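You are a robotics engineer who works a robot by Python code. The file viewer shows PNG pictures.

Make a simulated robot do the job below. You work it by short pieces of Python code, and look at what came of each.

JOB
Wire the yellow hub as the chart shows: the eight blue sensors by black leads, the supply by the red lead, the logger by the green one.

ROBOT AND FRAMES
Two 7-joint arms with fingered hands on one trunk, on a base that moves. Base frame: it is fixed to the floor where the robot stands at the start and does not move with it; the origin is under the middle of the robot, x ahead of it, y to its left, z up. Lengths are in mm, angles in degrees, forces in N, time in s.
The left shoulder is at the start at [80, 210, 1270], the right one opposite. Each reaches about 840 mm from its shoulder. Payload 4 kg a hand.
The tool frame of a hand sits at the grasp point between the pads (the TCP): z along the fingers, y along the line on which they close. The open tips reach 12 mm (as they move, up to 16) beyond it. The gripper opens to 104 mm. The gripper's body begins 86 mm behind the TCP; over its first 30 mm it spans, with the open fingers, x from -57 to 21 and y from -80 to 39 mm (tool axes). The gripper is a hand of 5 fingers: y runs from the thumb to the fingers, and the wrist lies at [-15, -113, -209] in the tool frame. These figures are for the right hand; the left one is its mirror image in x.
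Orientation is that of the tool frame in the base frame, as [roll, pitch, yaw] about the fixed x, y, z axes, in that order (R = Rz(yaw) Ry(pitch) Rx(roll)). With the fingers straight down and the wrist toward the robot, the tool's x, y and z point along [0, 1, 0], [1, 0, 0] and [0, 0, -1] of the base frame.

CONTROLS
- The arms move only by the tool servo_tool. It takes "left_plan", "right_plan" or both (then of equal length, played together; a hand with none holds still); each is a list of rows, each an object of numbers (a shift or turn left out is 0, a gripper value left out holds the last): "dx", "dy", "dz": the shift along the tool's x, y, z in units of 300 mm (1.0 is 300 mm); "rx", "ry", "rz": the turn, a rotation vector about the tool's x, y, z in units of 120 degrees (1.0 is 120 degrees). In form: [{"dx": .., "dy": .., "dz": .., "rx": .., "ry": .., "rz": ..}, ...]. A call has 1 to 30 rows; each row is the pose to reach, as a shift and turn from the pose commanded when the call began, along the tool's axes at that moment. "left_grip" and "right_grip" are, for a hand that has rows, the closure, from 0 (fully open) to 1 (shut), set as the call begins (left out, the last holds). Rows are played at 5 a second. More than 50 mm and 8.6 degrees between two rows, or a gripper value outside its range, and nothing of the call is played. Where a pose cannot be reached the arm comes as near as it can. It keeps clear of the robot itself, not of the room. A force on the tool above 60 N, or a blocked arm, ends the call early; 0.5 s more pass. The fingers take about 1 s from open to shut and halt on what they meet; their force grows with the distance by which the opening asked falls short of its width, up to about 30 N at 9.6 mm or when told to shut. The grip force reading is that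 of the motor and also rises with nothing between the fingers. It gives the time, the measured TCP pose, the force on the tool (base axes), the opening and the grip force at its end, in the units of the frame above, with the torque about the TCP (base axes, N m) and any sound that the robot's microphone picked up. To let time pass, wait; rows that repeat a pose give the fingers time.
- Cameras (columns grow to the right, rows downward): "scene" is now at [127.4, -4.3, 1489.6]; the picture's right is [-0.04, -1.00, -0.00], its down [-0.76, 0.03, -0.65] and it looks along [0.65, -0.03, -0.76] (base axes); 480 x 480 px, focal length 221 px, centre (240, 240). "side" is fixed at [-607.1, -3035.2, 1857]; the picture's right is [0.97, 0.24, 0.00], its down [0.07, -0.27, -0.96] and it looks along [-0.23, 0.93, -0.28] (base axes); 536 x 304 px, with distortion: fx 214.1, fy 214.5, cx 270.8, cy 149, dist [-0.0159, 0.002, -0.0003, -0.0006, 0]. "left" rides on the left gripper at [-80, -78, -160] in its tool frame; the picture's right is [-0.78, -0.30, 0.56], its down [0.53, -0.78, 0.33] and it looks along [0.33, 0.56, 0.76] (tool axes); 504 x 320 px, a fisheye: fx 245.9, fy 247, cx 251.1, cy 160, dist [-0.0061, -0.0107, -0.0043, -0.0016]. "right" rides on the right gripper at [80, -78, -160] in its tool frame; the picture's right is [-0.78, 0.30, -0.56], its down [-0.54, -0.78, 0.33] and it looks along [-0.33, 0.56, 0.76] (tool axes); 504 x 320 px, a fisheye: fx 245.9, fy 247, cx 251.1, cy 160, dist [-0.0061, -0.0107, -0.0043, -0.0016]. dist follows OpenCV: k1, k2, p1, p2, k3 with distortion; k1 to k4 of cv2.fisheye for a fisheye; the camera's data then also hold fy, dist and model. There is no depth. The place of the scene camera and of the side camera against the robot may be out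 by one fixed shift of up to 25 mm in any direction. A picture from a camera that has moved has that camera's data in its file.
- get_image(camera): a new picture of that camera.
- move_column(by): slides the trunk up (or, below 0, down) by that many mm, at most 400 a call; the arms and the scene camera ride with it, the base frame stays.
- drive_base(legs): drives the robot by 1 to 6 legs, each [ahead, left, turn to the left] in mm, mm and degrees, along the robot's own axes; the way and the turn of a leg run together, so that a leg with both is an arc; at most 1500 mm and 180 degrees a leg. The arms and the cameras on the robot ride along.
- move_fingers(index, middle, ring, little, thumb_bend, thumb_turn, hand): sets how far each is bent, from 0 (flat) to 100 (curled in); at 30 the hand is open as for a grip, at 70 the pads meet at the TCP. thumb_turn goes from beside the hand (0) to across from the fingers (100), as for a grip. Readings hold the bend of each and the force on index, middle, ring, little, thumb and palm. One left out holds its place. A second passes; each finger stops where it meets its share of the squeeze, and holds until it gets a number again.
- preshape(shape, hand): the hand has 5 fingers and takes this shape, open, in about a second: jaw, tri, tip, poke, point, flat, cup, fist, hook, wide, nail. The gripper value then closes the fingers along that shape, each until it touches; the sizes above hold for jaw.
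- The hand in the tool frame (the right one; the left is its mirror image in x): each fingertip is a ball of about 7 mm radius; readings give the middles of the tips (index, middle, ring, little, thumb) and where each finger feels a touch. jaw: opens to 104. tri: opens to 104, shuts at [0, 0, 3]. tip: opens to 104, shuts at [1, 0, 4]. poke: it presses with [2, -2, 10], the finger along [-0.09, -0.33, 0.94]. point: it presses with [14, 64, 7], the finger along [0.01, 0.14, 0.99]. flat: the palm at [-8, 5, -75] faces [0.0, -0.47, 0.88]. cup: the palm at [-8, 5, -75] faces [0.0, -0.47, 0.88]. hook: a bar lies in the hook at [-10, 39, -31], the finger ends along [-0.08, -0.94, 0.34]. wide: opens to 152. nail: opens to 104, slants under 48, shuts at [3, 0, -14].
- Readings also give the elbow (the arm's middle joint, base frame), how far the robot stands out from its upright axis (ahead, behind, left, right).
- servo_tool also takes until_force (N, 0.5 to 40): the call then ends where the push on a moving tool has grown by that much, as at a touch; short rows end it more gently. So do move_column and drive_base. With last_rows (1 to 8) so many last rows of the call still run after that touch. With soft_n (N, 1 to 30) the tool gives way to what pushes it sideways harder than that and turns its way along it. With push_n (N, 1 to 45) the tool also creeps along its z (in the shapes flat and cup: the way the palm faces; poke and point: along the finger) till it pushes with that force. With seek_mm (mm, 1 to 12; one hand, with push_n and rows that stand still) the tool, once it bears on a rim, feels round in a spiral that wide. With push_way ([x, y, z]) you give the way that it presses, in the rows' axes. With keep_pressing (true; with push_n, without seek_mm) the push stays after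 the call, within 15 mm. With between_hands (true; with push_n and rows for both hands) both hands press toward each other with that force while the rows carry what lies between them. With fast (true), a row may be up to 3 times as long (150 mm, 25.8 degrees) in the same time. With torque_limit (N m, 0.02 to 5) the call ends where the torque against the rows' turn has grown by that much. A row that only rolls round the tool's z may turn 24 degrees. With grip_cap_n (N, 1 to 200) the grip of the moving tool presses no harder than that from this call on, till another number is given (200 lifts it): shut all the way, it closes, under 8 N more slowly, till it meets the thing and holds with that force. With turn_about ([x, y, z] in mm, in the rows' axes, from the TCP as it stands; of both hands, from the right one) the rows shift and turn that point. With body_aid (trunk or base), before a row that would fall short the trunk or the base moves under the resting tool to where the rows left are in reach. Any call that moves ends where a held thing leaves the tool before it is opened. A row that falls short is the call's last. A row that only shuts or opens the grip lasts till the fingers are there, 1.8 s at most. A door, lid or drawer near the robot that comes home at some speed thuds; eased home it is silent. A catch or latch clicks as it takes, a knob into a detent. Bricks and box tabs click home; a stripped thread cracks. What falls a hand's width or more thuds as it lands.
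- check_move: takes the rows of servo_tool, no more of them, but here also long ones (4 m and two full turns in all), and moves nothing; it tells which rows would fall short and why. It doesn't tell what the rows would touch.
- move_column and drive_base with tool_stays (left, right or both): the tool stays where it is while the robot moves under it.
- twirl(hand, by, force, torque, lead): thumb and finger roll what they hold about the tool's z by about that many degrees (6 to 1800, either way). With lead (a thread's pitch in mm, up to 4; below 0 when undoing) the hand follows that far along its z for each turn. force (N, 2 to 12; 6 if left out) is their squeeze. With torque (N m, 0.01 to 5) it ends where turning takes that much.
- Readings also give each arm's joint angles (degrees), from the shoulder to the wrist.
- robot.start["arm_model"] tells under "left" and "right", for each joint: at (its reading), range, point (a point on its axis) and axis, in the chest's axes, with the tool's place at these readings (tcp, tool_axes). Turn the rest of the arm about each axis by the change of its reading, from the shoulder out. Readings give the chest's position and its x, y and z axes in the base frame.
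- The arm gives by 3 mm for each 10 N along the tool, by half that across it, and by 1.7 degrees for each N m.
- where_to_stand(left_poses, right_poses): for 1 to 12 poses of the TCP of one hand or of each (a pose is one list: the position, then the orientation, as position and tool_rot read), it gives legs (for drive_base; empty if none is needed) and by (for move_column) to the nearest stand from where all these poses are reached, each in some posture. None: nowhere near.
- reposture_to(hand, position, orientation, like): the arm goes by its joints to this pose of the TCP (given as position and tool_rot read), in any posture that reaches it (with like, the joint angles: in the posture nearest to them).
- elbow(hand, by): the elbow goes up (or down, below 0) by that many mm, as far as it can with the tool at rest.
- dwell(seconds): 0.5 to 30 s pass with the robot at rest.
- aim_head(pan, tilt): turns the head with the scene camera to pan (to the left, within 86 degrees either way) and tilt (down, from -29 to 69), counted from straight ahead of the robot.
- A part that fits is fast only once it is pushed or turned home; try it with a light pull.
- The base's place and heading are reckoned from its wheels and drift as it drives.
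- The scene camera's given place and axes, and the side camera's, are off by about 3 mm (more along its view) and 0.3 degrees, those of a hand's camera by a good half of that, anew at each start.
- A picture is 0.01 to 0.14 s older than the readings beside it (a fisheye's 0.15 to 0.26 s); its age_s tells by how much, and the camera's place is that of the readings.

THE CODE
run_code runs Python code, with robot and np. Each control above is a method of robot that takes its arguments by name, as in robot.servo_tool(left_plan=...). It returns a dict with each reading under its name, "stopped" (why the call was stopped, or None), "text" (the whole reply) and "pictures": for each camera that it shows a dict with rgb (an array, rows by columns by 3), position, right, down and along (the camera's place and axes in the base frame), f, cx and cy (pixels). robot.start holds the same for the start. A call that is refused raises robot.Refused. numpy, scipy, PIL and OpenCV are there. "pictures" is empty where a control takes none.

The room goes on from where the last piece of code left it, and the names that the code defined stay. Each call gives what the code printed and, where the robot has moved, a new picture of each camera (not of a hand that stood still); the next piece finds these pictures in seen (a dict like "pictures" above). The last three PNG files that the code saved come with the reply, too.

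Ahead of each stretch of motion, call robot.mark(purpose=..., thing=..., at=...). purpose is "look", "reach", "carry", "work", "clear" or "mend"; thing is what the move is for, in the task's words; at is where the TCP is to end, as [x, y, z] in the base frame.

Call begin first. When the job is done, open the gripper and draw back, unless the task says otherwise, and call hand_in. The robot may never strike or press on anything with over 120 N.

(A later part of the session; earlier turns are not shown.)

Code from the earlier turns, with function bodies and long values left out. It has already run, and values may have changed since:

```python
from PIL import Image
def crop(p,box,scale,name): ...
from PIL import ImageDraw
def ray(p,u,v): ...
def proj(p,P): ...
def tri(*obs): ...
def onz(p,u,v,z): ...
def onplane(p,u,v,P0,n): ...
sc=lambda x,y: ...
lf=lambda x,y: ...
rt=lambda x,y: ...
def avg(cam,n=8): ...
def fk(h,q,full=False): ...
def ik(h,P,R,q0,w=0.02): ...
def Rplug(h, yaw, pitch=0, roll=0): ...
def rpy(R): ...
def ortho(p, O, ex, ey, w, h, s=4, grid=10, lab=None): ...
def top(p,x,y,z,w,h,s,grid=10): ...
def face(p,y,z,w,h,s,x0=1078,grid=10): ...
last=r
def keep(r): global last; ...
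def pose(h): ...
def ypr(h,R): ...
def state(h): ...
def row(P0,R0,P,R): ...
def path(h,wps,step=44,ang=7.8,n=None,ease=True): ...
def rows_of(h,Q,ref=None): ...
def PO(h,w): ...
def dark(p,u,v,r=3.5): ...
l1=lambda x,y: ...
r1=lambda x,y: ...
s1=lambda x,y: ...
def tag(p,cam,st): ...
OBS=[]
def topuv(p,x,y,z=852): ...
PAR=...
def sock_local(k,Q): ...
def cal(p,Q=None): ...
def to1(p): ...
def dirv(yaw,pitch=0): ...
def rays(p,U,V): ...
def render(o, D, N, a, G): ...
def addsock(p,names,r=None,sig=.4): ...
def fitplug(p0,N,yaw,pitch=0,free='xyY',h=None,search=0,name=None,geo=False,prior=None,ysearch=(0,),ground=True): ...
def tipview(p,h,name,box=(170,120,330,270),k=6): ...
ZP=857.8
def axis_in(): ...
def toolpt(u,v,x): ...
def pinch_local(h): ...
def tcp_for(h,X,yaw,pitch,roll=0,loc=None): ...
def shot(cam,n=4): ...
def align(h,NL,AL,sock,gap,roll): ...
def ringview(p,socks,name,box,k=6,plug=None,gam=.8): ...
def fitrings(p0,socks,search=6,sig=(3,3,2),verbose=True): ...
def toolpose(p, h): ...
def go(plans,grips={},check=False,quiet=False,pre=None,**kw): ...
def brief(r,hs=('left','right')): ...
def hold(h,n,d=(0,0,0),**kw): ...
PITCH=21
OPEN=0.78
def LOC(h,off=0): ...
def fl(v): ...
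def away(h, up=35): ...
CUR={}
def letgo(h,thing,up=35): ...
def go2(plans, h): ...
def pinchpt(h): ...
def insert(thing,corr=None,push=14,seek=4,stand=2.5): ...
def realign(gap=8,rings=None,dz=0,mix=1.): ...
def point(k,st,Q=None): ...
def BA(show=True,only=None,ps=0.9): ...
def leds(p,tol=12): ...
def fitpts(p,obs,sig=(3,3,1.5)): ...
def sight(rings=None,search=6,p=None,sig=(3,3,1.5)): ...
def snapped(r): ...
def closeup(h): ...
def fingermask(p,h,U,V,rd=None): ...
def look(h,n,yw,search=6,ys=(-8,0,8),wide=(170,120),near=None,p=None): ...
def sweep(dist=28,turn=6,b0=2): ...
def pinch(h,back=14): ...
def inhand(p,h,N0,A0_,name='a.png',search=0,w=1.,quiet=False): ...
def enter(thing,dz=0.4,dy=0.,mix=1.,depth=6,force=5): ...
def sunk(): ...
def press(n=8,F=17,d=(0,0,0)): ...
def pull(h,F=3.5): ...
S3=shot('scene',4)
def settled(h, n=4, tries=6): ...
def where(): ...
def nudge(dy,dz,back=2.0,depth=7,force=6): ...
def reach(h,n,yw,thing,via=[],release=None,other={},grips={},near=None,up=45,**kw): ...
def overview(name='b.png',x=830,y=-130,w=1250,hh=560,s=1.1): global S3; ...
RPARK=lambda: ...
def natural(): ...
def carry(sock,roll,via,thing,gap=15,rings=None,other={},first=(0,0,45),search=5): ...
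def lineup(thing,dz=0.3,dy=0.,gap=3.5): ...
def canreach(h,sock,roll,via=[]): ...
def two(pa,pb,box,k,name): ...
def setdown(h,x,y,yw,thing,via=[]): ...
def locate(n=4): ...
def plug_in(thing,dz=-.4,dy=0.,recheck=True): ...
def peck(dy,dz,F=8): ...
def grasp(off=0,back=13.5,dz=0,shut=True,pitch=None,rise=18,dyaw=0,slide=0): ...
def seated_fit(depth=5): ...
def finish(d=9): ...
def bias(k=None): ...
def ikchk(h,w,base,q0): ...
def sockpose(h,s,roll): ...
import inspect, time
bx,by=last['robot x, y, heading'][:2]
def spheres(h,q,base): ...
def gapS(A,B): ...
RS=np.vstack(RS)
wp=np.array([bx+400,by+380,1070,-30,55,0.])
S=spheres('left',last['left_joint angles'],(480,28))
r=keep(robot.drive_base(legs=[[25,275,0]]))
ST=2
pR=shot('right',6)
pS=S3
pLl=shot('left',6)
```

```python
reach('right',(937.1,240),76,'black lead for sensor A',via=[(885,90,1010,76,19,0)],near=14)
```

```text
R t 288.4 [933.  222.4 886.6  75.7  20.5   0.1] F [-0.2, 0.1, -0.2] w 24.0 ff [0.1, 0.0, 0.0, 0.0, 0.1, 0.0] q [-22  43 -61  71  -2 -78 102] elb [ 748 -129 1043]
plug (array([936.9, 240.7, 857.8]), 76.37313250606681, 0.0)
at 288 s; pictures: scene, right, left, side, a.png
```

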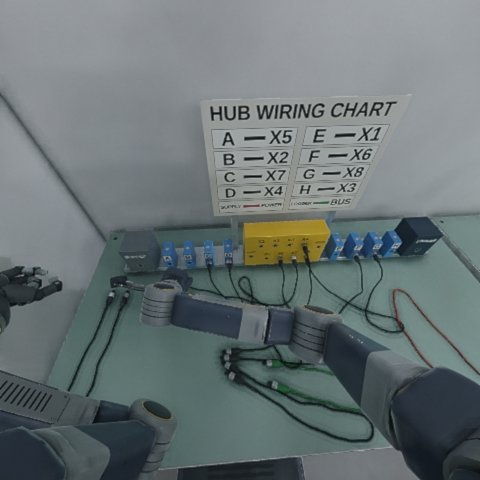

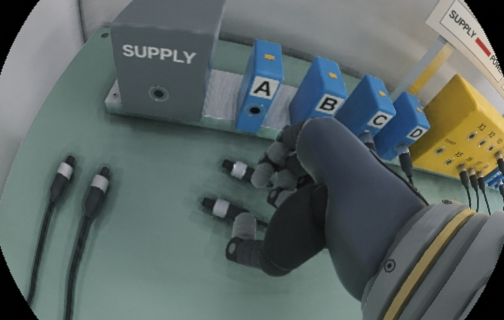

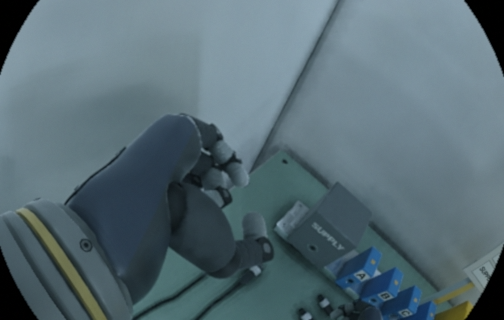

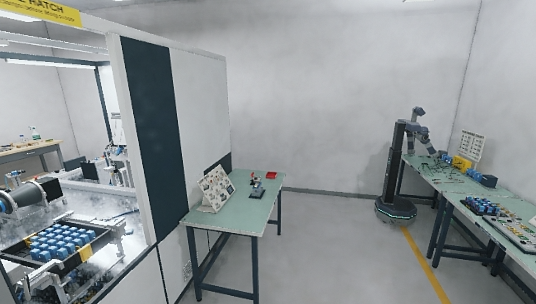

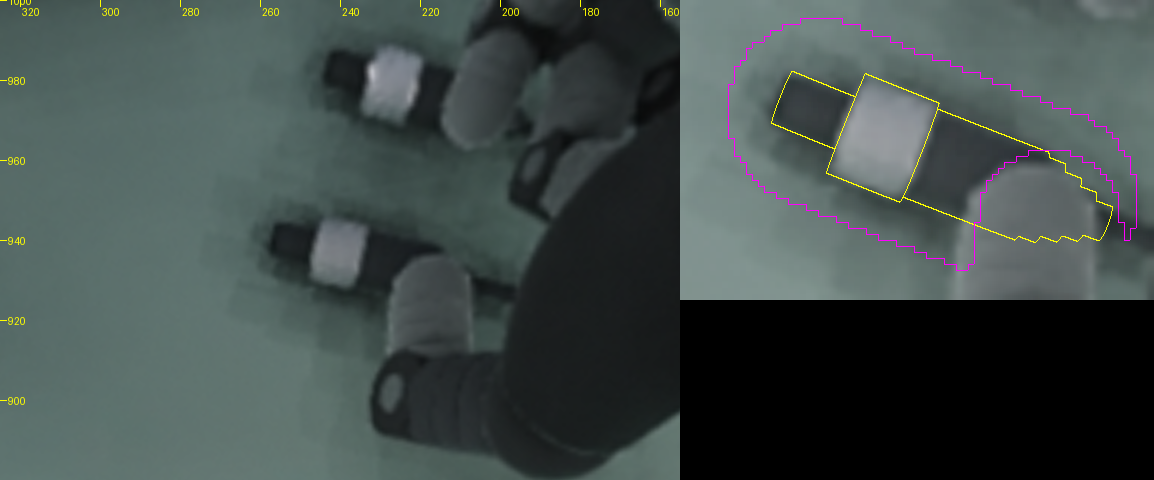

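```python
pH=CUR['pic']
for o in leds(pH): OBS.append((pH,o[0],o[1],o[2],.4))
addsock(pH,['SUP','A'])
print(grasp(slide=6))
```

```text
SUP [160.8  92.2] -> [-2.6  1.2]; A [256.8 109.2] -> [-2.3  0.8]; 
R t 290.3 [927.  230.3 843.5  79.9  21.2  -0.1] F [0.5, 0.9, 0.3] w 24.3 ff [0.0, 0.0, 0.1, 0.0, 1.5, 0.0] q [-21  40 -64  66  -4 -68 103] elb [ 736 -134 1032]
  > right_touch: [-, -, -, -, [-1.8, -21.3, -8.1]]
R t 293.1 [926.5 230.7 843.   79.9  21.2  -0.3] F [-0.3, 0.1, 2.7] w 10.5 ff [6.8, 0.1, 0.0, 0.0, 4.8, 0.0] q [-22  40 -64  65  -4 -68 103] elb [ 739 -134 1034]
  > right_mean force: [0.01, 0.14, 3.06]
  > right_touch: [[2.7, 8.7, -11.8], -, -, -, [3.5, -7.7, -15.4]]
in hand: nut [17.9 -0.4 -8.9] skew -0.4
True
at 293 s; pictures: scene, right, side, c.png
```

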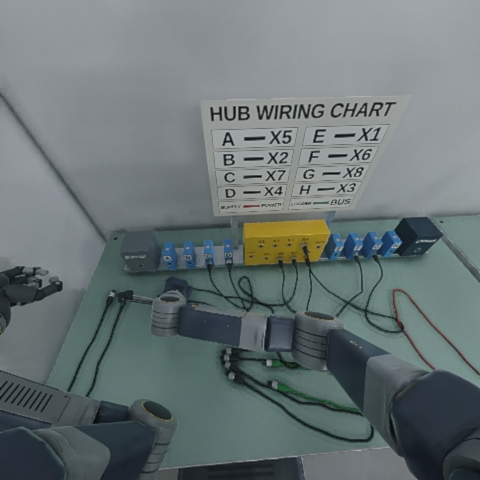

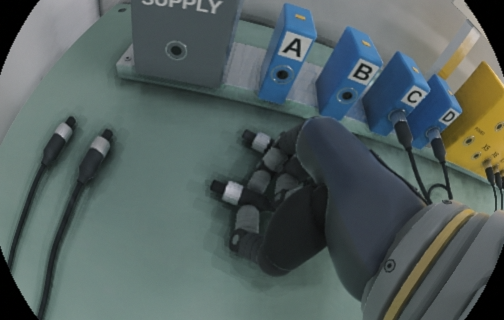

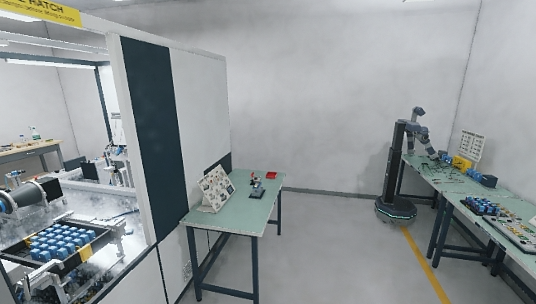

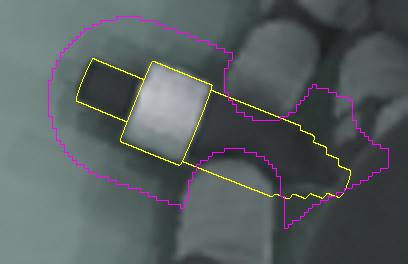

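```python
carry('X5',-17,[(915,130,965,48,21,-5),(925,0,958,15,21,-13)],'black lead for sensor A, to hub socket X5',rings=['X5','X1','X2','POWER'])
```

```text
R t 297.3 [979.6 -89.1 887.3   4.1  20.4 -16.8] F [-0.1, 0.6, 0.1] w 8.6 ff [15.0, 0.0, 0.1, 0.1, 14.8, 0.1] q [ -43   26    8   69  -61 -103  116] elb [ 638 -108  992]
  > right_touch: [[3.9, 5.6, -13.1], -, -, -, [2.4, -8.1, -13.7]]
camera shift [ 0.5 -2.1 -1.1] {'X5': 0.68, 'X1': 0.67, 'X2': 0.71, 'POWER': 0.73}
nut [994.5 -84.6 901.4] yaw 2.7 pitch -0.8 | tool nut [18.4 -0.4 -8.8] tip [33.5 -0.1 -2.7] lean 21.8 skew 1.1
tip - socket (along,left,up) [-16.   -0.9  -2.6]
at 298 s; pictures: scene, right, side, a.png
```

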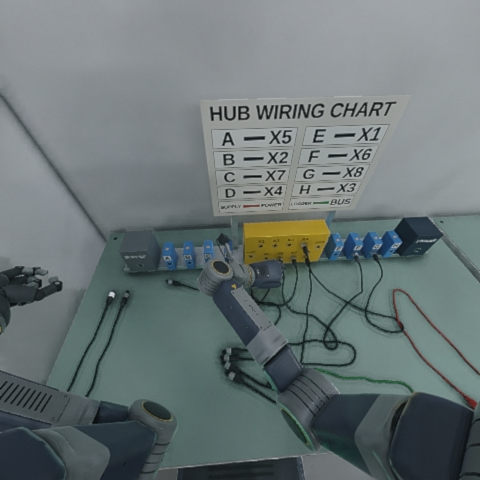

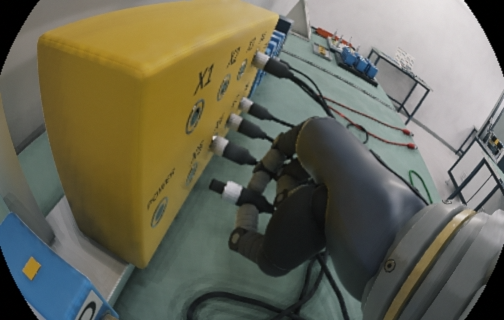

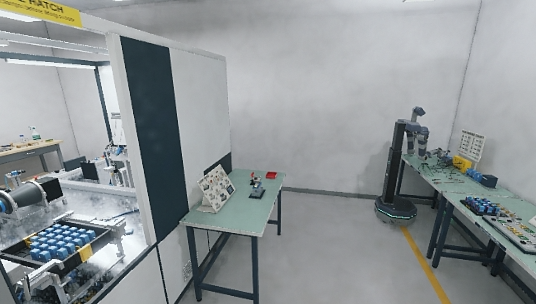

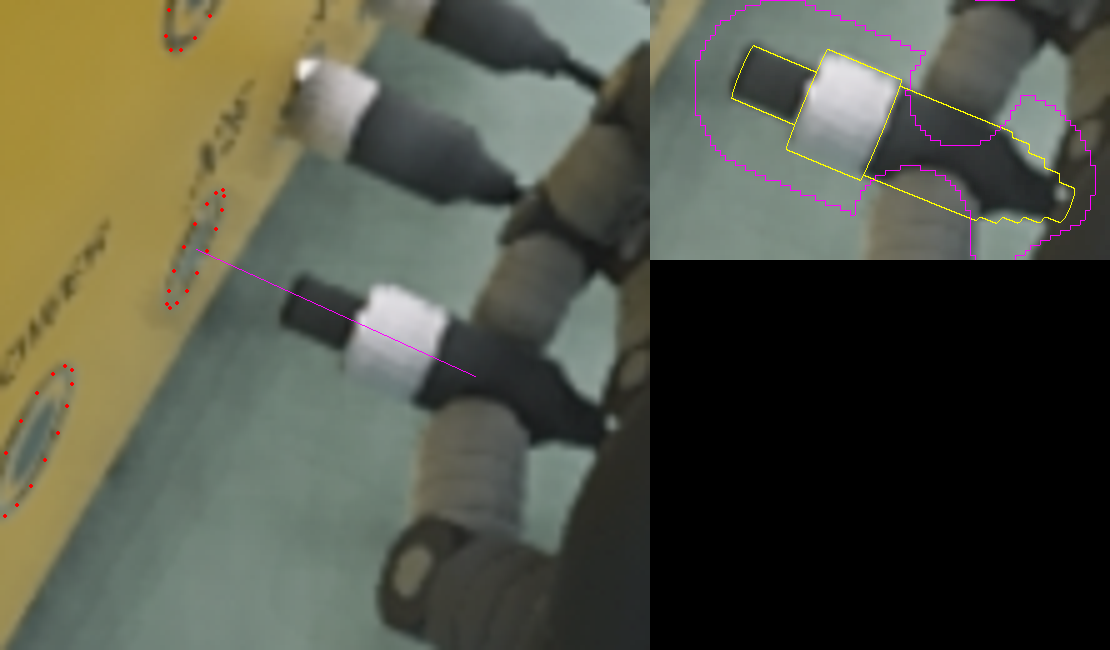

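```python
print(plug_in('black lead into hub socket X5',**bias(1.2)))
```

```text
R t 298.4 [991.  -85.8 891.5   2.7  21.5 -17.1] F [0.2, 0.4, -0.6] w 8.7 ff [11.7, 0.0, 0.1, 0.1, 11.8, 0.0] q [ -43   28    8   66  -62 -103  118] elb [649 -95 995]
  > right_touch: [[4.2, 6.3, -12.9], -, -, -, [3.3, -8.4, -14.2]]
camera shift [ 2.2 -3.  -1.3] {'X5': 0.44, 'X1': 0.56, 'X2': 0.61, 'POWER': 0.7}
after line-up [-5.3  1.2  0.1]
R t 300.2 [1001.6  -85.3  891.6    2.6   21.3  -17.2] F [-4.6, 0.9, -2.0] w 7.8 ff [25.6, 0.0, 0.1, 0.0, 26.2, 0.0] q [ -42   30    8   64  -62 -102  118] elb [ 658  -94 1001]
  > right_mean force: [-2.42, -0.01, -0.48]
  > right_touch: [[2.1, 5.6, -13.2], -, -, -, [4.0, -7.8, -12.6]]
nose at (depth,left,up) [6.  0.9 1.3]
R t 302.2 [1009.5  -86.4  891.4    2.4   21.2  -17.2] F [-22.8, 1.0, -1.1] w 7.5 ff [28.4, 0.1, 0.1, 0.0, 30.6, 0.1] q [ -40   32    8   60  -62 -101  118] elb [ 665  -90 1005]
  > right_mean force: [-18.56, 0.69, -1.75]
  > right_touch: [[2.9, 6.3, -13.1], -, -, -, [0.5, -7.6, -13.8]]
  > heard: snap
nose at (depth,left,up) [13.9 -0.5  1. ]
R t 303.4 [1007.7  -85.4  894.     2.8   21.5  -17. ] F [8.6, 1.5, -0.8] w 7.0 ff [24.9, 0.1, 0.0, 0.1, 25.9, 0.1] q [ -41   31    8   64  -62 -102  117] elb [ 660  -92 1002]
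  > right_mean force: [6.99, 0.29, -1.48]
  > right_touch: [[3.6, 6.4, -12.5], -, -, -, [4.3, -8.2, -12.9]]
pull 7.0 N, gave 1.9 mm of 16.9
True
at 303 s; pictures: scene, right, side, a.png
```

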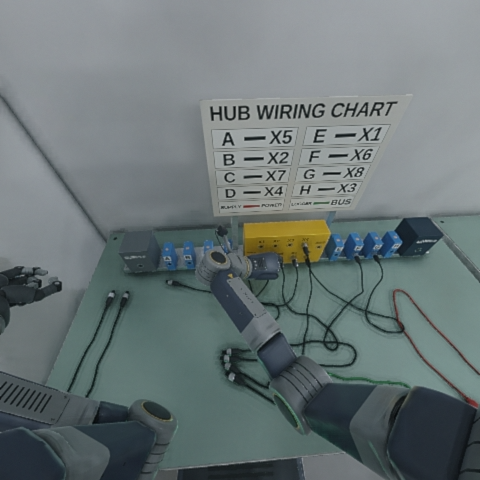

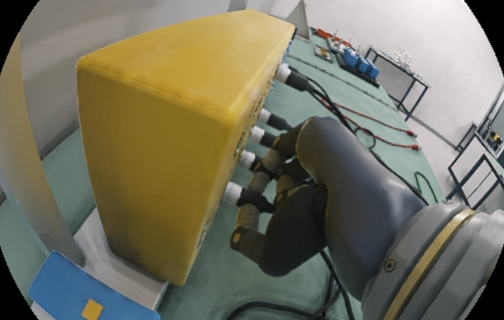

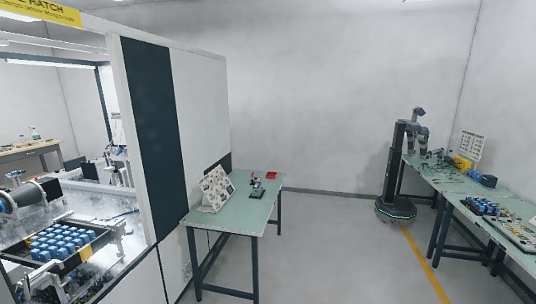

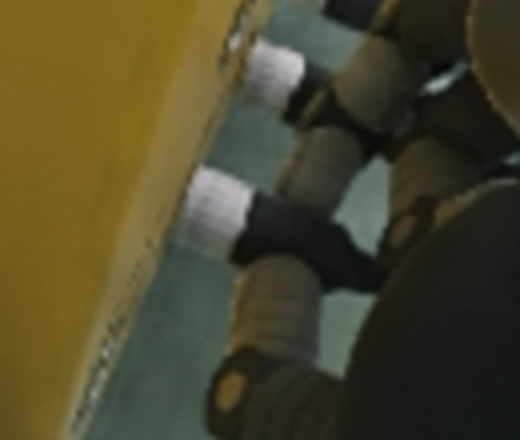

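```python
pS=shot('scene',6); q=cal(pS); P,R=pose('right')
f=fitplug(pS,(979,226,ZP),72,search=6); print(f)
box=(205,232,295,297); k=11
im=Image.fromarray(pS['rgb']).crop(box).resize(((box[2]-box[0])*k,(box[3]-box[1])*k),Image.BICUBIC); im=im.point(lambda v:255*(v/255)**.6); d=ImageDraw.Draw(im)
for y in(30,40,50,60,70):
    pts=[(proj(q,P+R@np.array([x,y,z]))-box[:2]+.5)*k for x,z in((6,-20),(6,-45),(6,-70),(-15,-70),(-45,-70))]
    d.line([tuple(p_) for p_ in pts],fill=(255,0,0)); d.text(tuple(pts[0]),str(y),fill=(255,255,255))
    for p_ in pts: d.ellipse([p_[0]-2,p_[1]-2,p_[0]+2,p_[1]+2],fill=(0,255,0))
im.save('a.png'); overview(x=900,y=100,w=600,hh=350,s=2)
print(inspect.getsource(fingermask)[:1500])
```

```text
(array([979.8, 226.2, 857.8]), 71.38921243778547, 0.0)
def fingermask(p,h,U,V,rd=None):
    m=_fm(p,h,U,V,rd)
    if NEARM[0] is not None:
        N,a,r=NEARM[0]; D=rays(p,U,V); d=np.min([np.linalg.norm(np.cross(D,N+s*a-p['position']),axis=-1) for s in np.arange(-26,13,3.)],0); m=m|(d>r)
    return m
at 303 s; pictures: a.png, b.png
```

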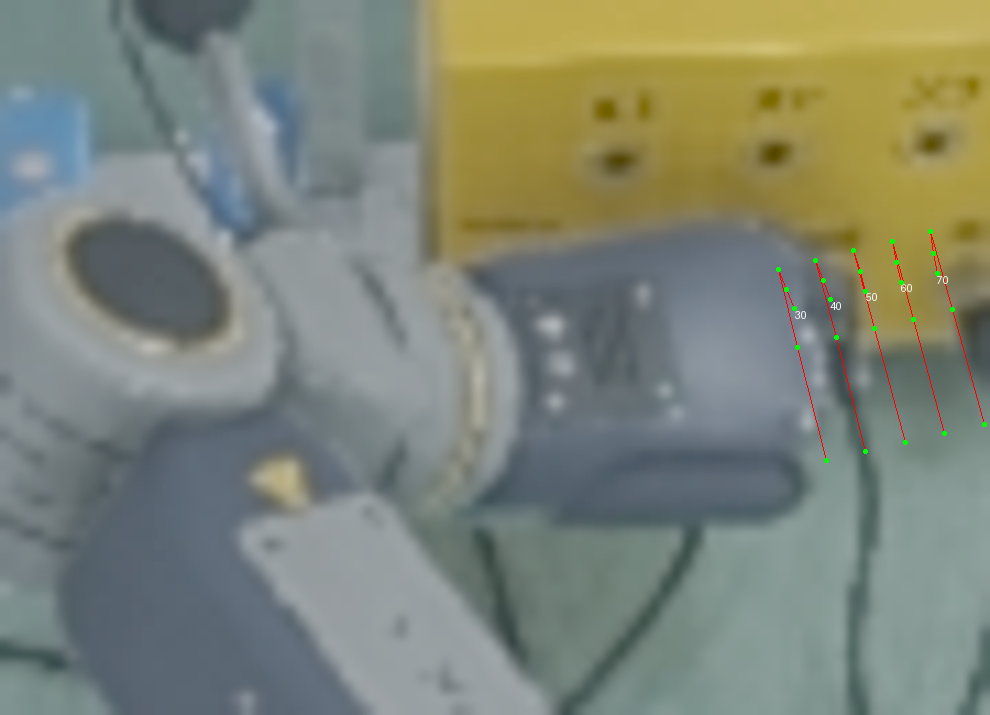

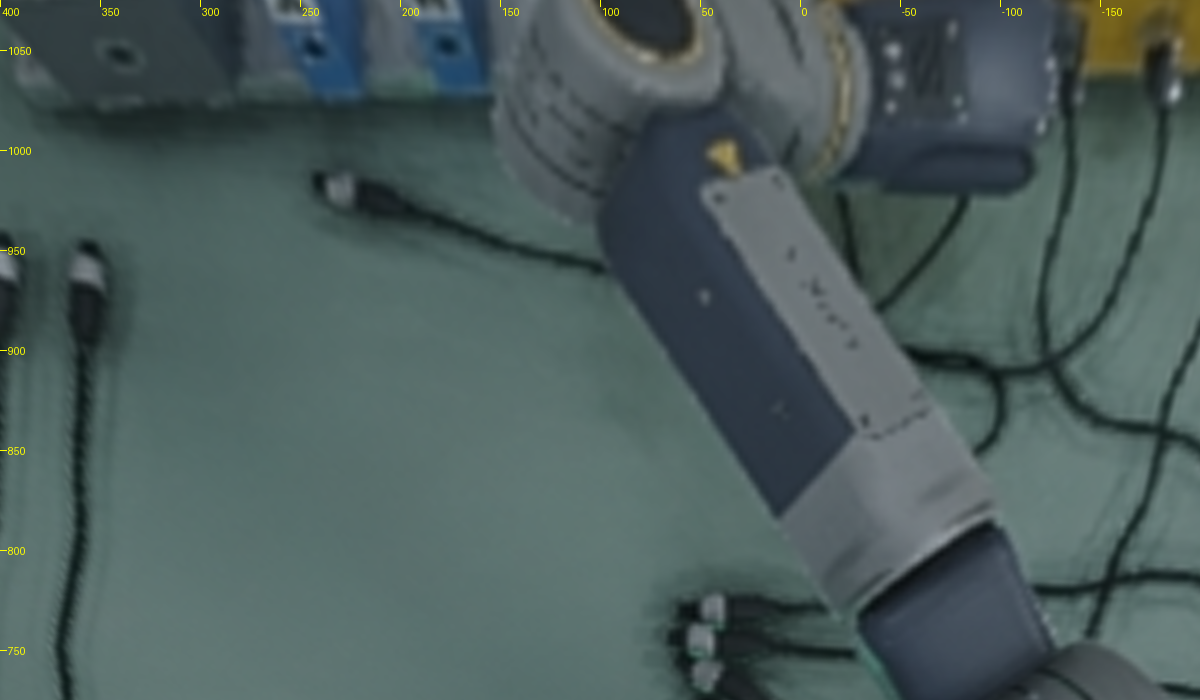

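```python
def reach(h,n,yw,thing,via=[],release=None,other={},grips={},near=None,up=45,roll=0,off=0,**kw):
    n=np.r_[n[:2],ZP]; hov=tcp_for(h,n-20*dirv(yw)+(0,0,up),yw,PITCH,roll,loc=LOC(h,off))
    plans={h:list(via)+[hov],**other}; g={h:OPEN,**grips}; pre=None
    if release:
        plans[release]=[away(release)]+plans.get(release,[]); g[release]=OPEN; pre=(release,[axis_in()*2.5]*2)
    if not go(plans,check=True): return False
    robot.mark(purpose='reach',thing=thing,at=fl(tcp_for(h,n-13*dirv(yw),yw,PITCH,loc=LOC(h))))
    r=go(plans,g,pre=pre,**kw)
    if not r['stopped']: look(h,n,yw,near=near)
reach('right',(979.8,226.2),72,'black lead for sensor A, other plug',via=[(935,-30,965,15,21,-14),(925,140,955,60,21,-14)],release='right',roll=-14,off=8,near=14)
```

```text
R t 306.9 [966.8 211.9 883.7  71.6  20.7 -14.2] F [-0.2, 0.1, 0.7] w 22.9 ff [0.0, 0.1, 0.1, 0.1, 0.0, 0.0] q [-53  30  -8  64 -45 -67  92] elb [ 640  -82 1001]
plug (array([979.3, 230.4, 857.8]), 71.85902977904017, 0.0)
at 307 s; pictures: scene, right, side, a.png
```

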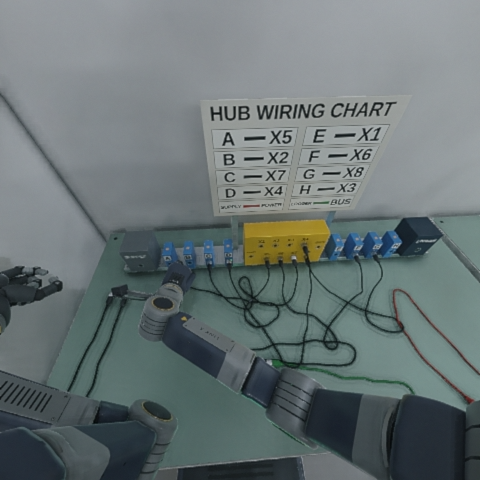

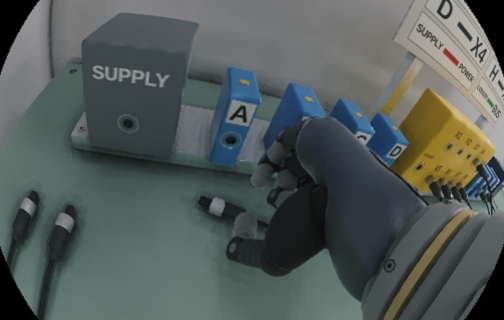

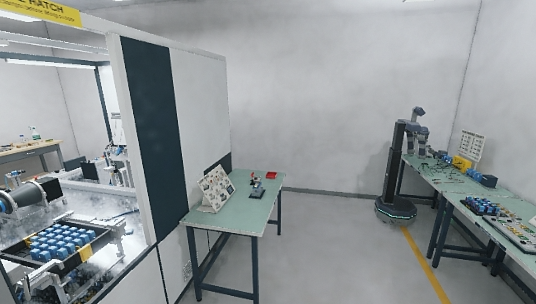

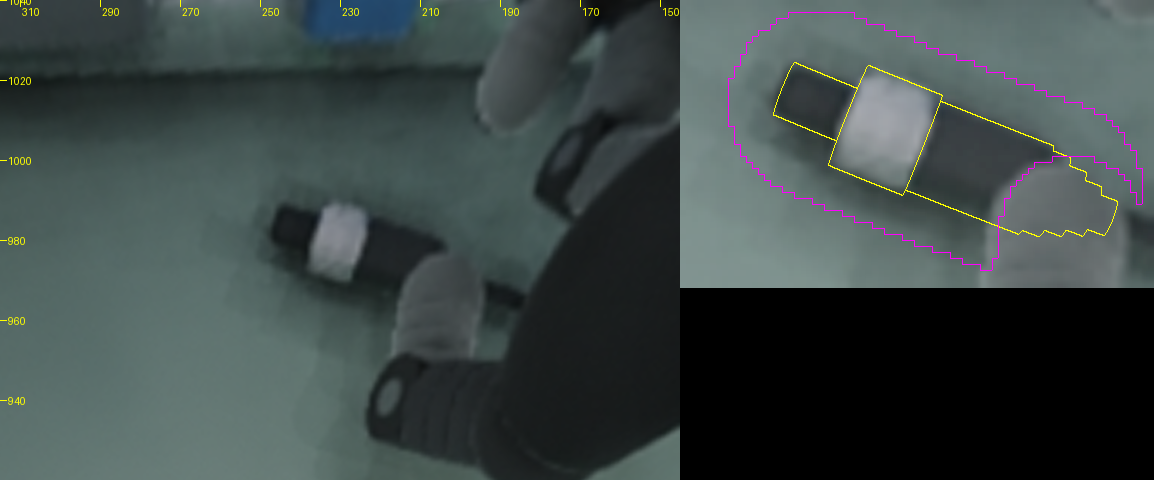

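```python
sweep(15,3,12)
```

```text
R t 309.0 [959.2 224.5 846.2  74.8  21.    0.2] F [-0.4, 0.0, -0.1] w 22.9 ff [0.0, 0.0, 0.1, 0.1, 0.0, 0.1] q [-51  32  -3  60 -29 -63  83] elb [ 651  -76 1004]
plug (array([965.4, 232.1, 857.8]), 77.89753564662847, 0.0)
at 309 s; pictures: scene, right, side, a.png
```

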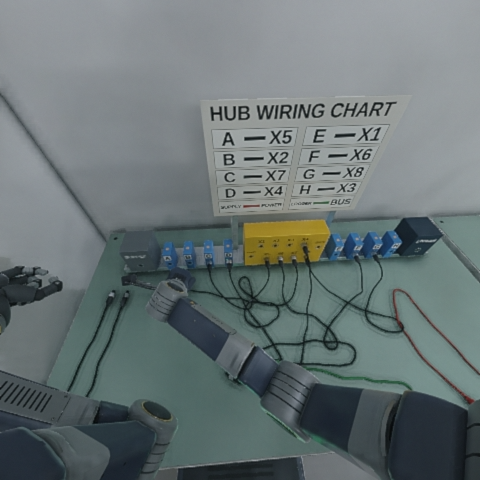

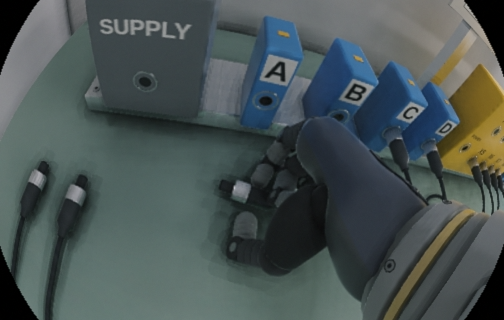

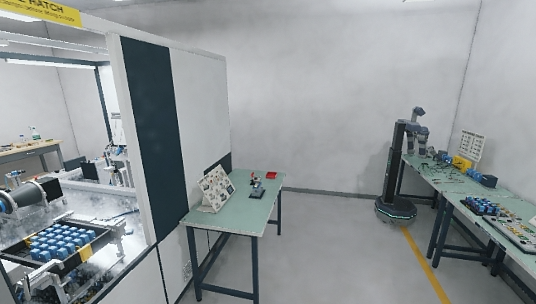

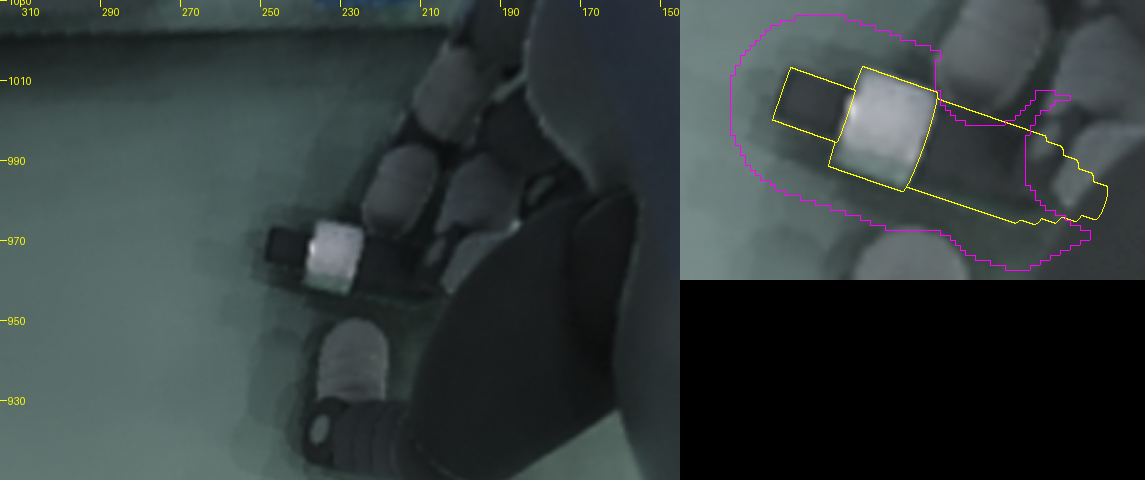

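```python
if grasp(rise=1,off=3,dyaw=-1):
    print(carry('A',38,[(935,228,905,42,21,14)],'black lead to sensor A',rings=['A','B'],first=(-8,0,40)))
```

```text
R t 309.5 [961.6 221.5 844.8  76.9  20.9  -0.2] F [0.3, -0.2, 0.9] w 22.9 ff [0.1, 0.1, 0.0, 0.1, 0.8, 0.0] q [-50  32  -4  61 -28 -61  81] elb [ 649  -79 1002]
  > right_touch: [-, -, -, -, [-1.5, -20.9, -6.6]]
R t 312.3 [961.  221.7 842.5  76.8  20.9  -0.3] F [-0.4, -0.4, 3.3] w 10.3 ff [7.0, 0.0, 0.0, 0.0, 6.1, 0.1] q [-50  32  -4  60 -28 -61  81] elb [ 649  -79 1002]
  > right_mean force: [-0.88, -0.84, 3.45]
  > right_touch: [[2.3, 8.9, -11.7], -, -, -, [2.6, -8.3, -15.3]]
in hand: nut [15.8 -1.  -9.8] skew 2.6
R t 316.2 [977.  230.9 891.3   4.9  22.3  38.1] F [0.4, -0.5, 0.5] w 9.4 ff [12.5, 0.0, 0.0, 0.0, 12.5, 0.0] q [-57  48  17  50 -24 -84 143] elb [ 669   -6 1054]
  > right_touch: [[2.2, 7.1, -13.8], -, -, -, [2.1, -7.8, -15.6]]
camera shift [ 2.3 -3.8  1. ] ['lA', 'lB'] rms px 0.03
nut [989.1 220.4 902.9] yaw 9.1 pitch 0.2 | tool nut [15.4 -0.5 -9.3] tip [30.1 -1.5 -2.5] lean 24.9 skew -3.7
tip - socket (along,left,up) [-13.6   0.   -0.5]
None
at 317 s; pictures: scene, right, side, c.png, a.png
```

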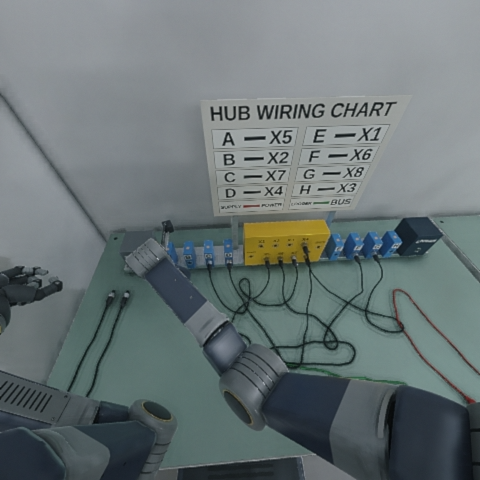

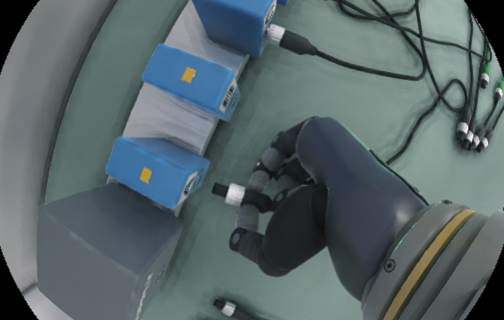

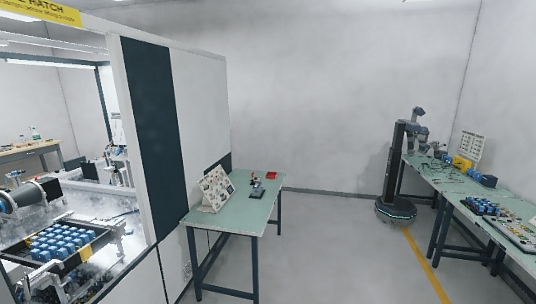

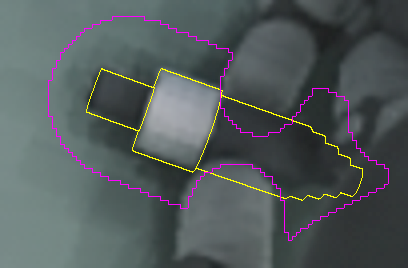

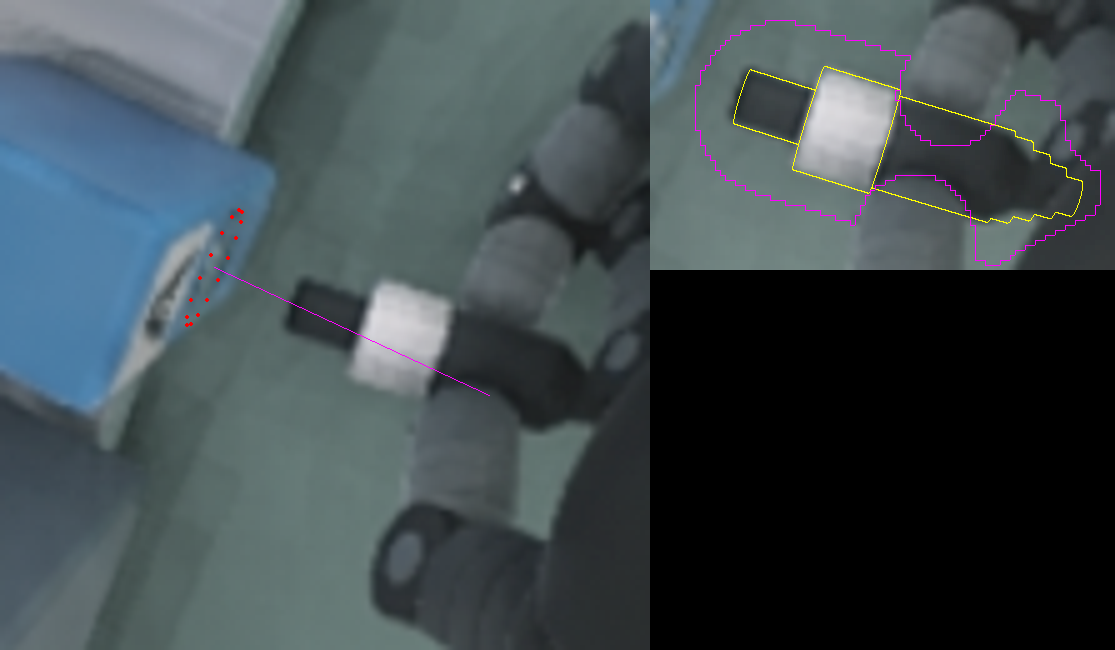

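```python
print(bias(1.2)); print(plug_in('black lead into sensor A',**bias(1.2)))
```

```text
{'dy': -0.2811023014530646, 'dz': 1.1550776415381863}
R t 317.6 [986.  234.2 893.   -2.6  22.7  37.9] F [0.1, 0.1, 0.4] w 9.4 ff [12.1, 0.0, 0.0, 0.0, 12.0, 0.1] q [-57  51  17  45 -28 -83 152] elb [ 675    3 1068]
  > right_touch: [[4.0, 7.5, -13.7], -, -, -, [3.6, -7.2, -15.9]]
camera shift [ 2.1 -3.8  0. ] ['lA', 'lB'] rms px 0.11
after line-up [-5.7 -0.5  0.8]
R t 319.4 [994.4 235.4 891.3  -2.5  22.6  37.8] F [-5.1, 0.1, -0.3] w 9.3 ff [24.5, 0.0, 0.0, 0.0, 23.9, 0.0] q [-55  53  17  41 -28 -82 152] elb [ 684    6 1075]
  > right_mean force: [-2.91, -0.03, -0.71]
  > right_touch: [[3.4, 6.8, -14.8], -, -, -, [4.6, -7.7, -14.9]]
nose at (depth,left,up) [ 2.9  0.9 -1.5]
False
at 319 s; pictures: scene, right, side, a.png
```

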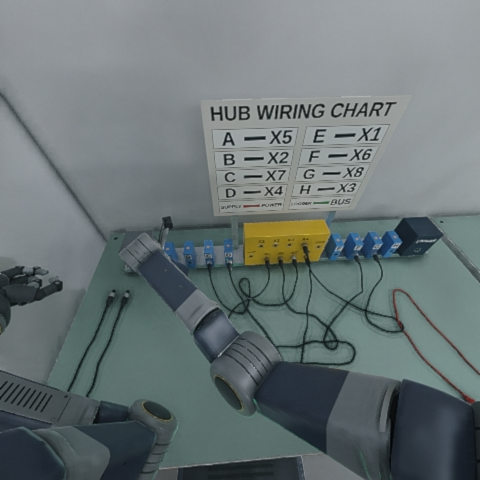

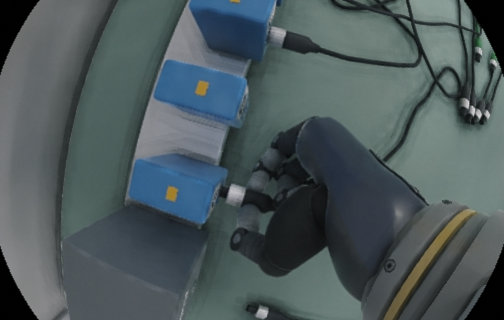

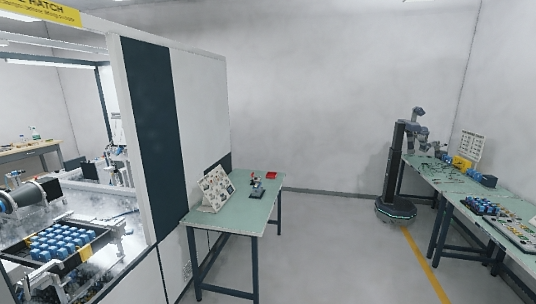

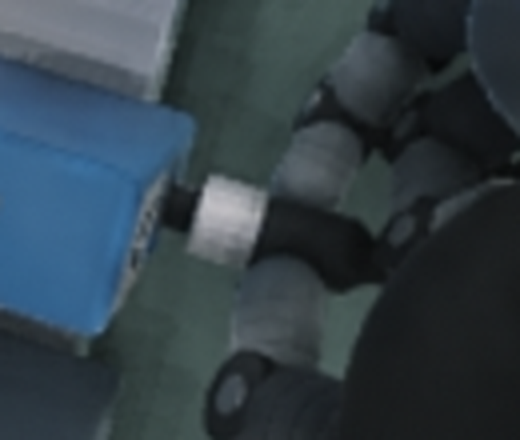

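```python
q,e=locate(6); print(e)
NL,AL=inhand(q,'right',CUR['NL2'],CUR['AL2'],name='c.png'); P,R=toolpose(q,'right'); ax=axis_in(); ey=np.cross([0,0,1],ax)
e=P+R@(NL+16.2*AL)-point('A',ST); print([e@ax,e@ey,e[2]])
uv=proj(cal(q),point('A',ST)); ringview(q,['A'],'a.png',(int(uv[0]-35),int(uv[1]-35),int(uv[0]+55),int(uv[1]+35)),k=9)
pS=shot('scene',6); crop(pS,(140,215,220,290),10,'b.png')
```

```text
camera shift [ 1.9 -3.6  1.6] ['lA', 'lB'] rms px 0.04
[ 4.5 -0.9  0.7]
nut [1005.9  222.8  903.2] yaw 4.3 pitch -3.1 | tool nut [13.9 -0.5 -8.7] tip [28.  -1.5 -0.8] lean 29.3 skew -4.1
[np.float64(3.3776155370111334), np.float64(0.7023639679052874), np.float64(-1.1549402885335667)]
at 319 s; pictures: c.png, a.png, b.png
```

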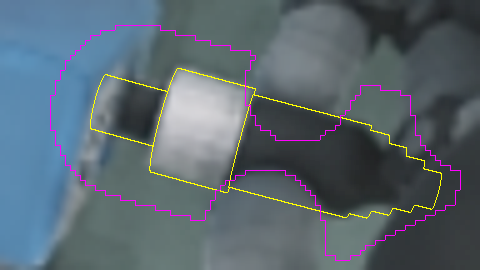

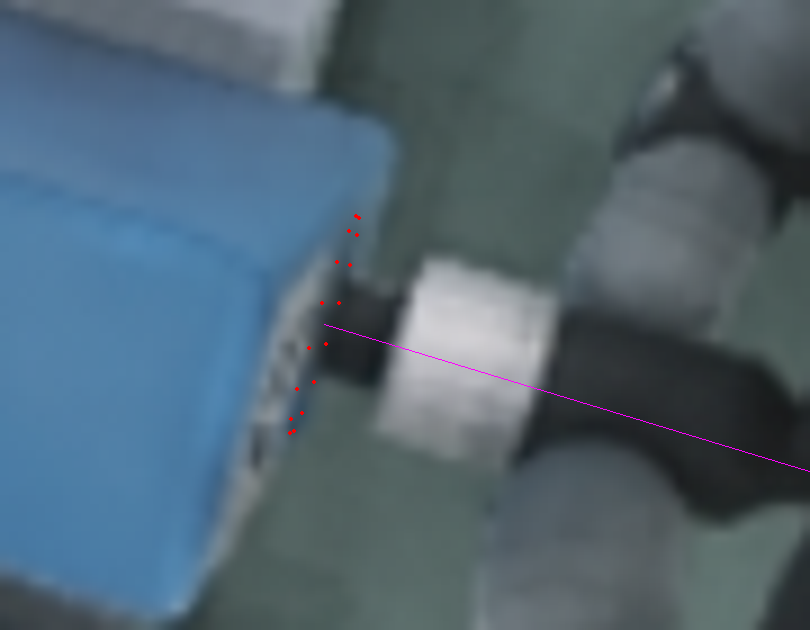

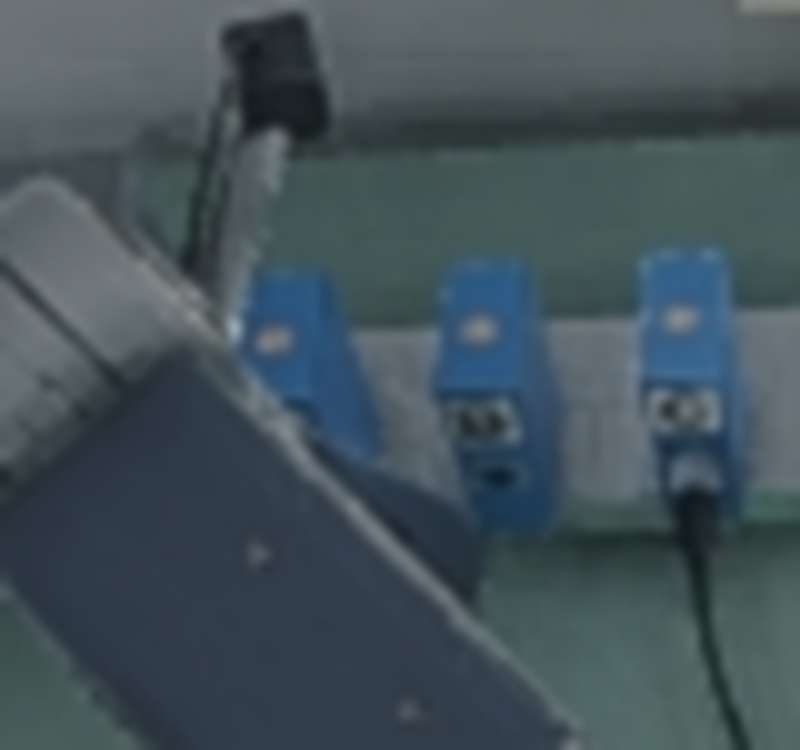

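```python
pL=shot('left',8); uv=proj(cal(pL),point('A',ST)); print(uv); Image.fromarray(pL['rgb']).resize((1008,640),Image.BICUBIC).save('b.png')
try: ringview(pL,['A'],'a.png',(int(uv[0]-45),int(uv[1]-40),int(uv[0]+35),min(320,int(uv[1]+35))),k=9)
except Exception as e: print(e)
```

```text
[351.3 282.2]
at 319 s; pictures: b.png, a.png
```

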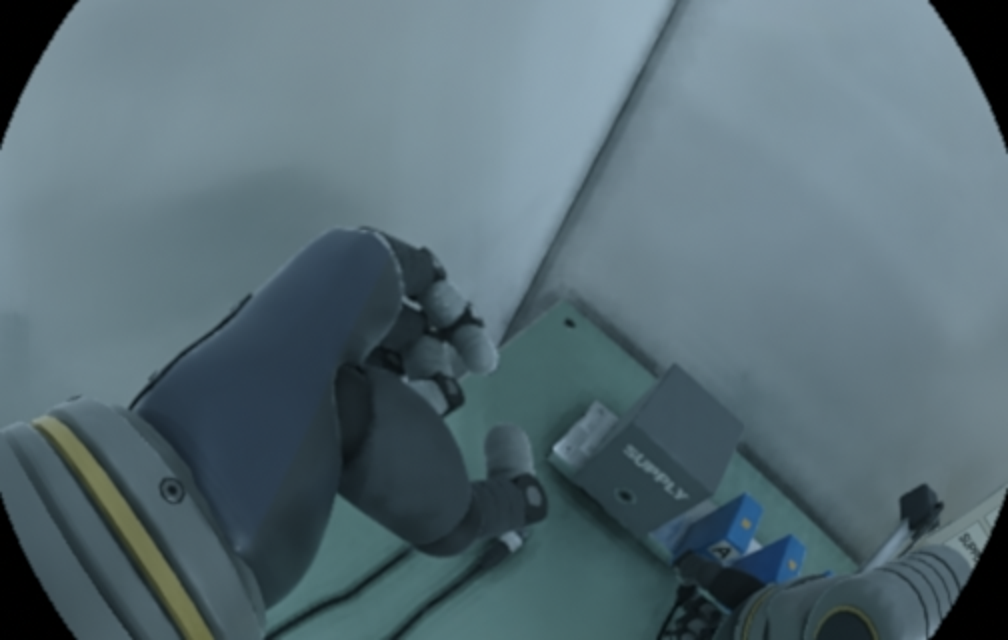

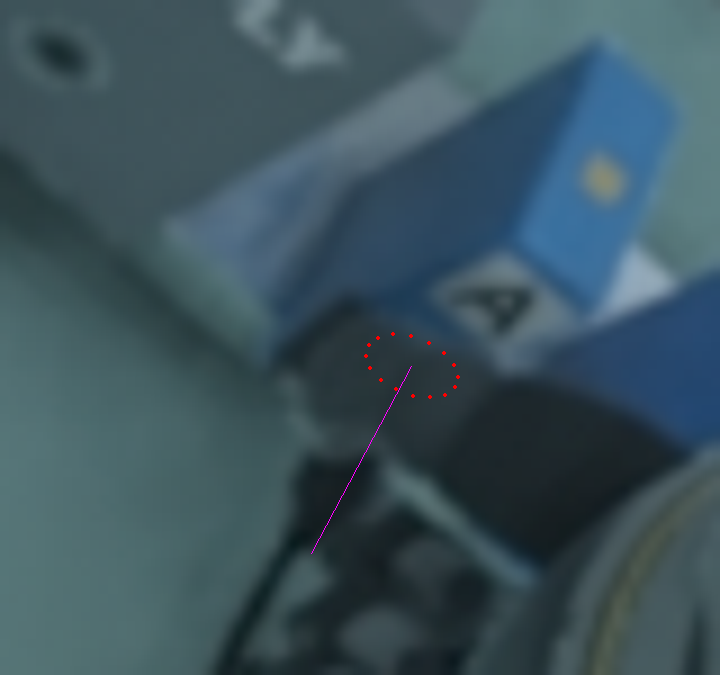

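```python
s=press(5,11,d=[(0,0,.5),(0,0,1.0)])
d=sunk()
if not s and d>6: print(finish(d))
else: closeup('right')
```

```text
R t 320.6 [998.6 233.6 892.1  -2.8  22.5  37.8] F [-9.9, -1.9, -1.0] w 8.1 ff [27.3, 0.0, 0.0, 0.0, 26.0, 0.1] q [-55  54  17  40 -28 -82 152] elb [ 685    9 1076]
  > right_mean force: [-8.26, -1.11, -0.92]
  > right_touch: [[3.5, 6.4, -14.4], -, -, -, [1.6, -8.5, -15.8]]
nose at (depth,left,up) [ 7.  -1.2 -0.7]
nose at (depth,left,up) [ 7.  -1.2 -0.7]
R t 322.9 [1006.7  233.3  893.1   -3.2   22.2   37.6] F [-22.6, -3.8, -1.0] w 8.8 ff [29.5, 0.0, 0.0, 0.0, 28.0, 0.0] q [-53  56  17  36 -28 -80 152] elb [ 694   10 1087]
  > right_mean force: [-21.94, -3.01, -0.65]
  > right_touch: [[3.4, 7.1, -14.3], -, -, -, [-1.2, -6.6, -15.4]]
  > heard: snap
nose at (depth,left,up) [15.1 -1.8  0.2]
R t 323.9 [1003.   233.7  893.7   -2.5   22.6   37.9] F [1.5, -1.0, -2.4] w 6.8 ff [29.1, 0.0, 0.0, 0.0, 27.3, 0.1] q [-54  54  17  40 -28 -82 151] elb [ 686    8 1078]
  > right_mean force: [1.43, 0.14, -2.84]
  > right_touch: [[3.1, 6.0, -12.8], -, -, -, [0.2, -7.3, -15.0]]
pull 1.4 N, gave 3.7 mm of 16.9
False
at 324 s; pictures: scene, right, side, a.png
```

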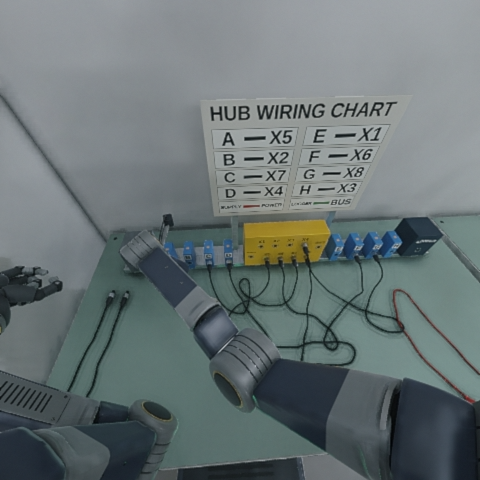

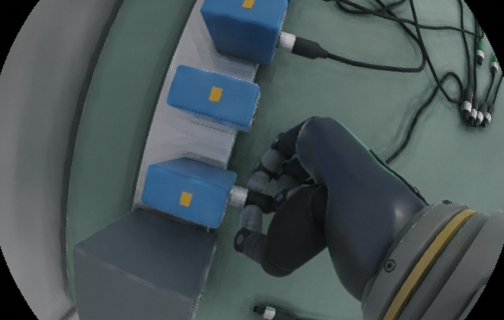

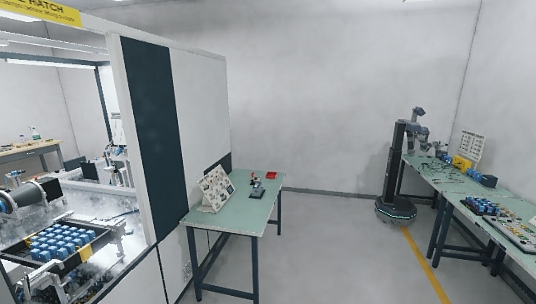

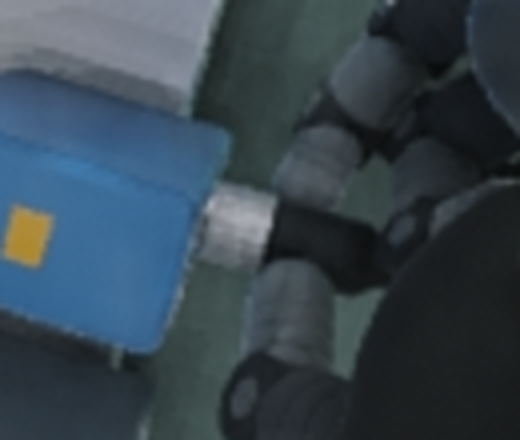

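```python
Pc=pinchpt('right'); r=hold('right',3,d=[-axis_in()*2.2]); print('gave',(Pc-pinchpt('right'))@axis_in())
closeup('right')
overview(x=760,y=-100,w=700,hh=400,s=1.8)
n=np.array([712,36,ZP]); yw=63
hov=tcp_for('right',n-20*dirv(yw)+(0,0,45),yw,PITCH,-14,loc=LOC('right',5)); low=tcp_for('right',n-13*dirv(yw)+30*dirv(yw+90),yw+6,PITCH,loc=LOC('right'))
B2=last['robot x, y, heading'][:2]
for w in (hov,low):
    q,e,d=ikchk('right',w,B2,[-20,20,-30,120,0,-100,80]); print(np.round(w),q,e,d,gapS(spheres('right',q,B2),spheres('left',last['left_joint angles'],B2)))
print(go({'right':[away('right'),(880,150,1000,25,21,15),(770,50,980,50,21,-8),hov,low]},check=True))
```

```text
R t 324.6 [1003.7  234.   895.3   -2.7   22.7   37.9] F [5.1, -0.6, -2.6] w 6.4 ff [29.0, 0.0, 0.0, 0.0, 27.1, 0.0] q [-55  54  17  41 -28 -82 151] elb [ 686    7 1078]
  > right_mean force: [5.25, -0.4, -2.87]
  > right_touch: [[2.8, 7.5, -12.7], -, -, -, [0.1, -8.0, -15.2]]
gave -0.6778677947884265
[703.  21. 888.  63.  21. -14.] [-51 -19 -38 112 -66 -95 111] 0.0 303 12.218206542788266
[681.  40. 844.  69.  21.   0.] [-47 -23 -34 112 -53 -81 108] 0.0 301 15.75221976112492
True
at 325 s; pictures: scene, side, a.png, b.png
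```

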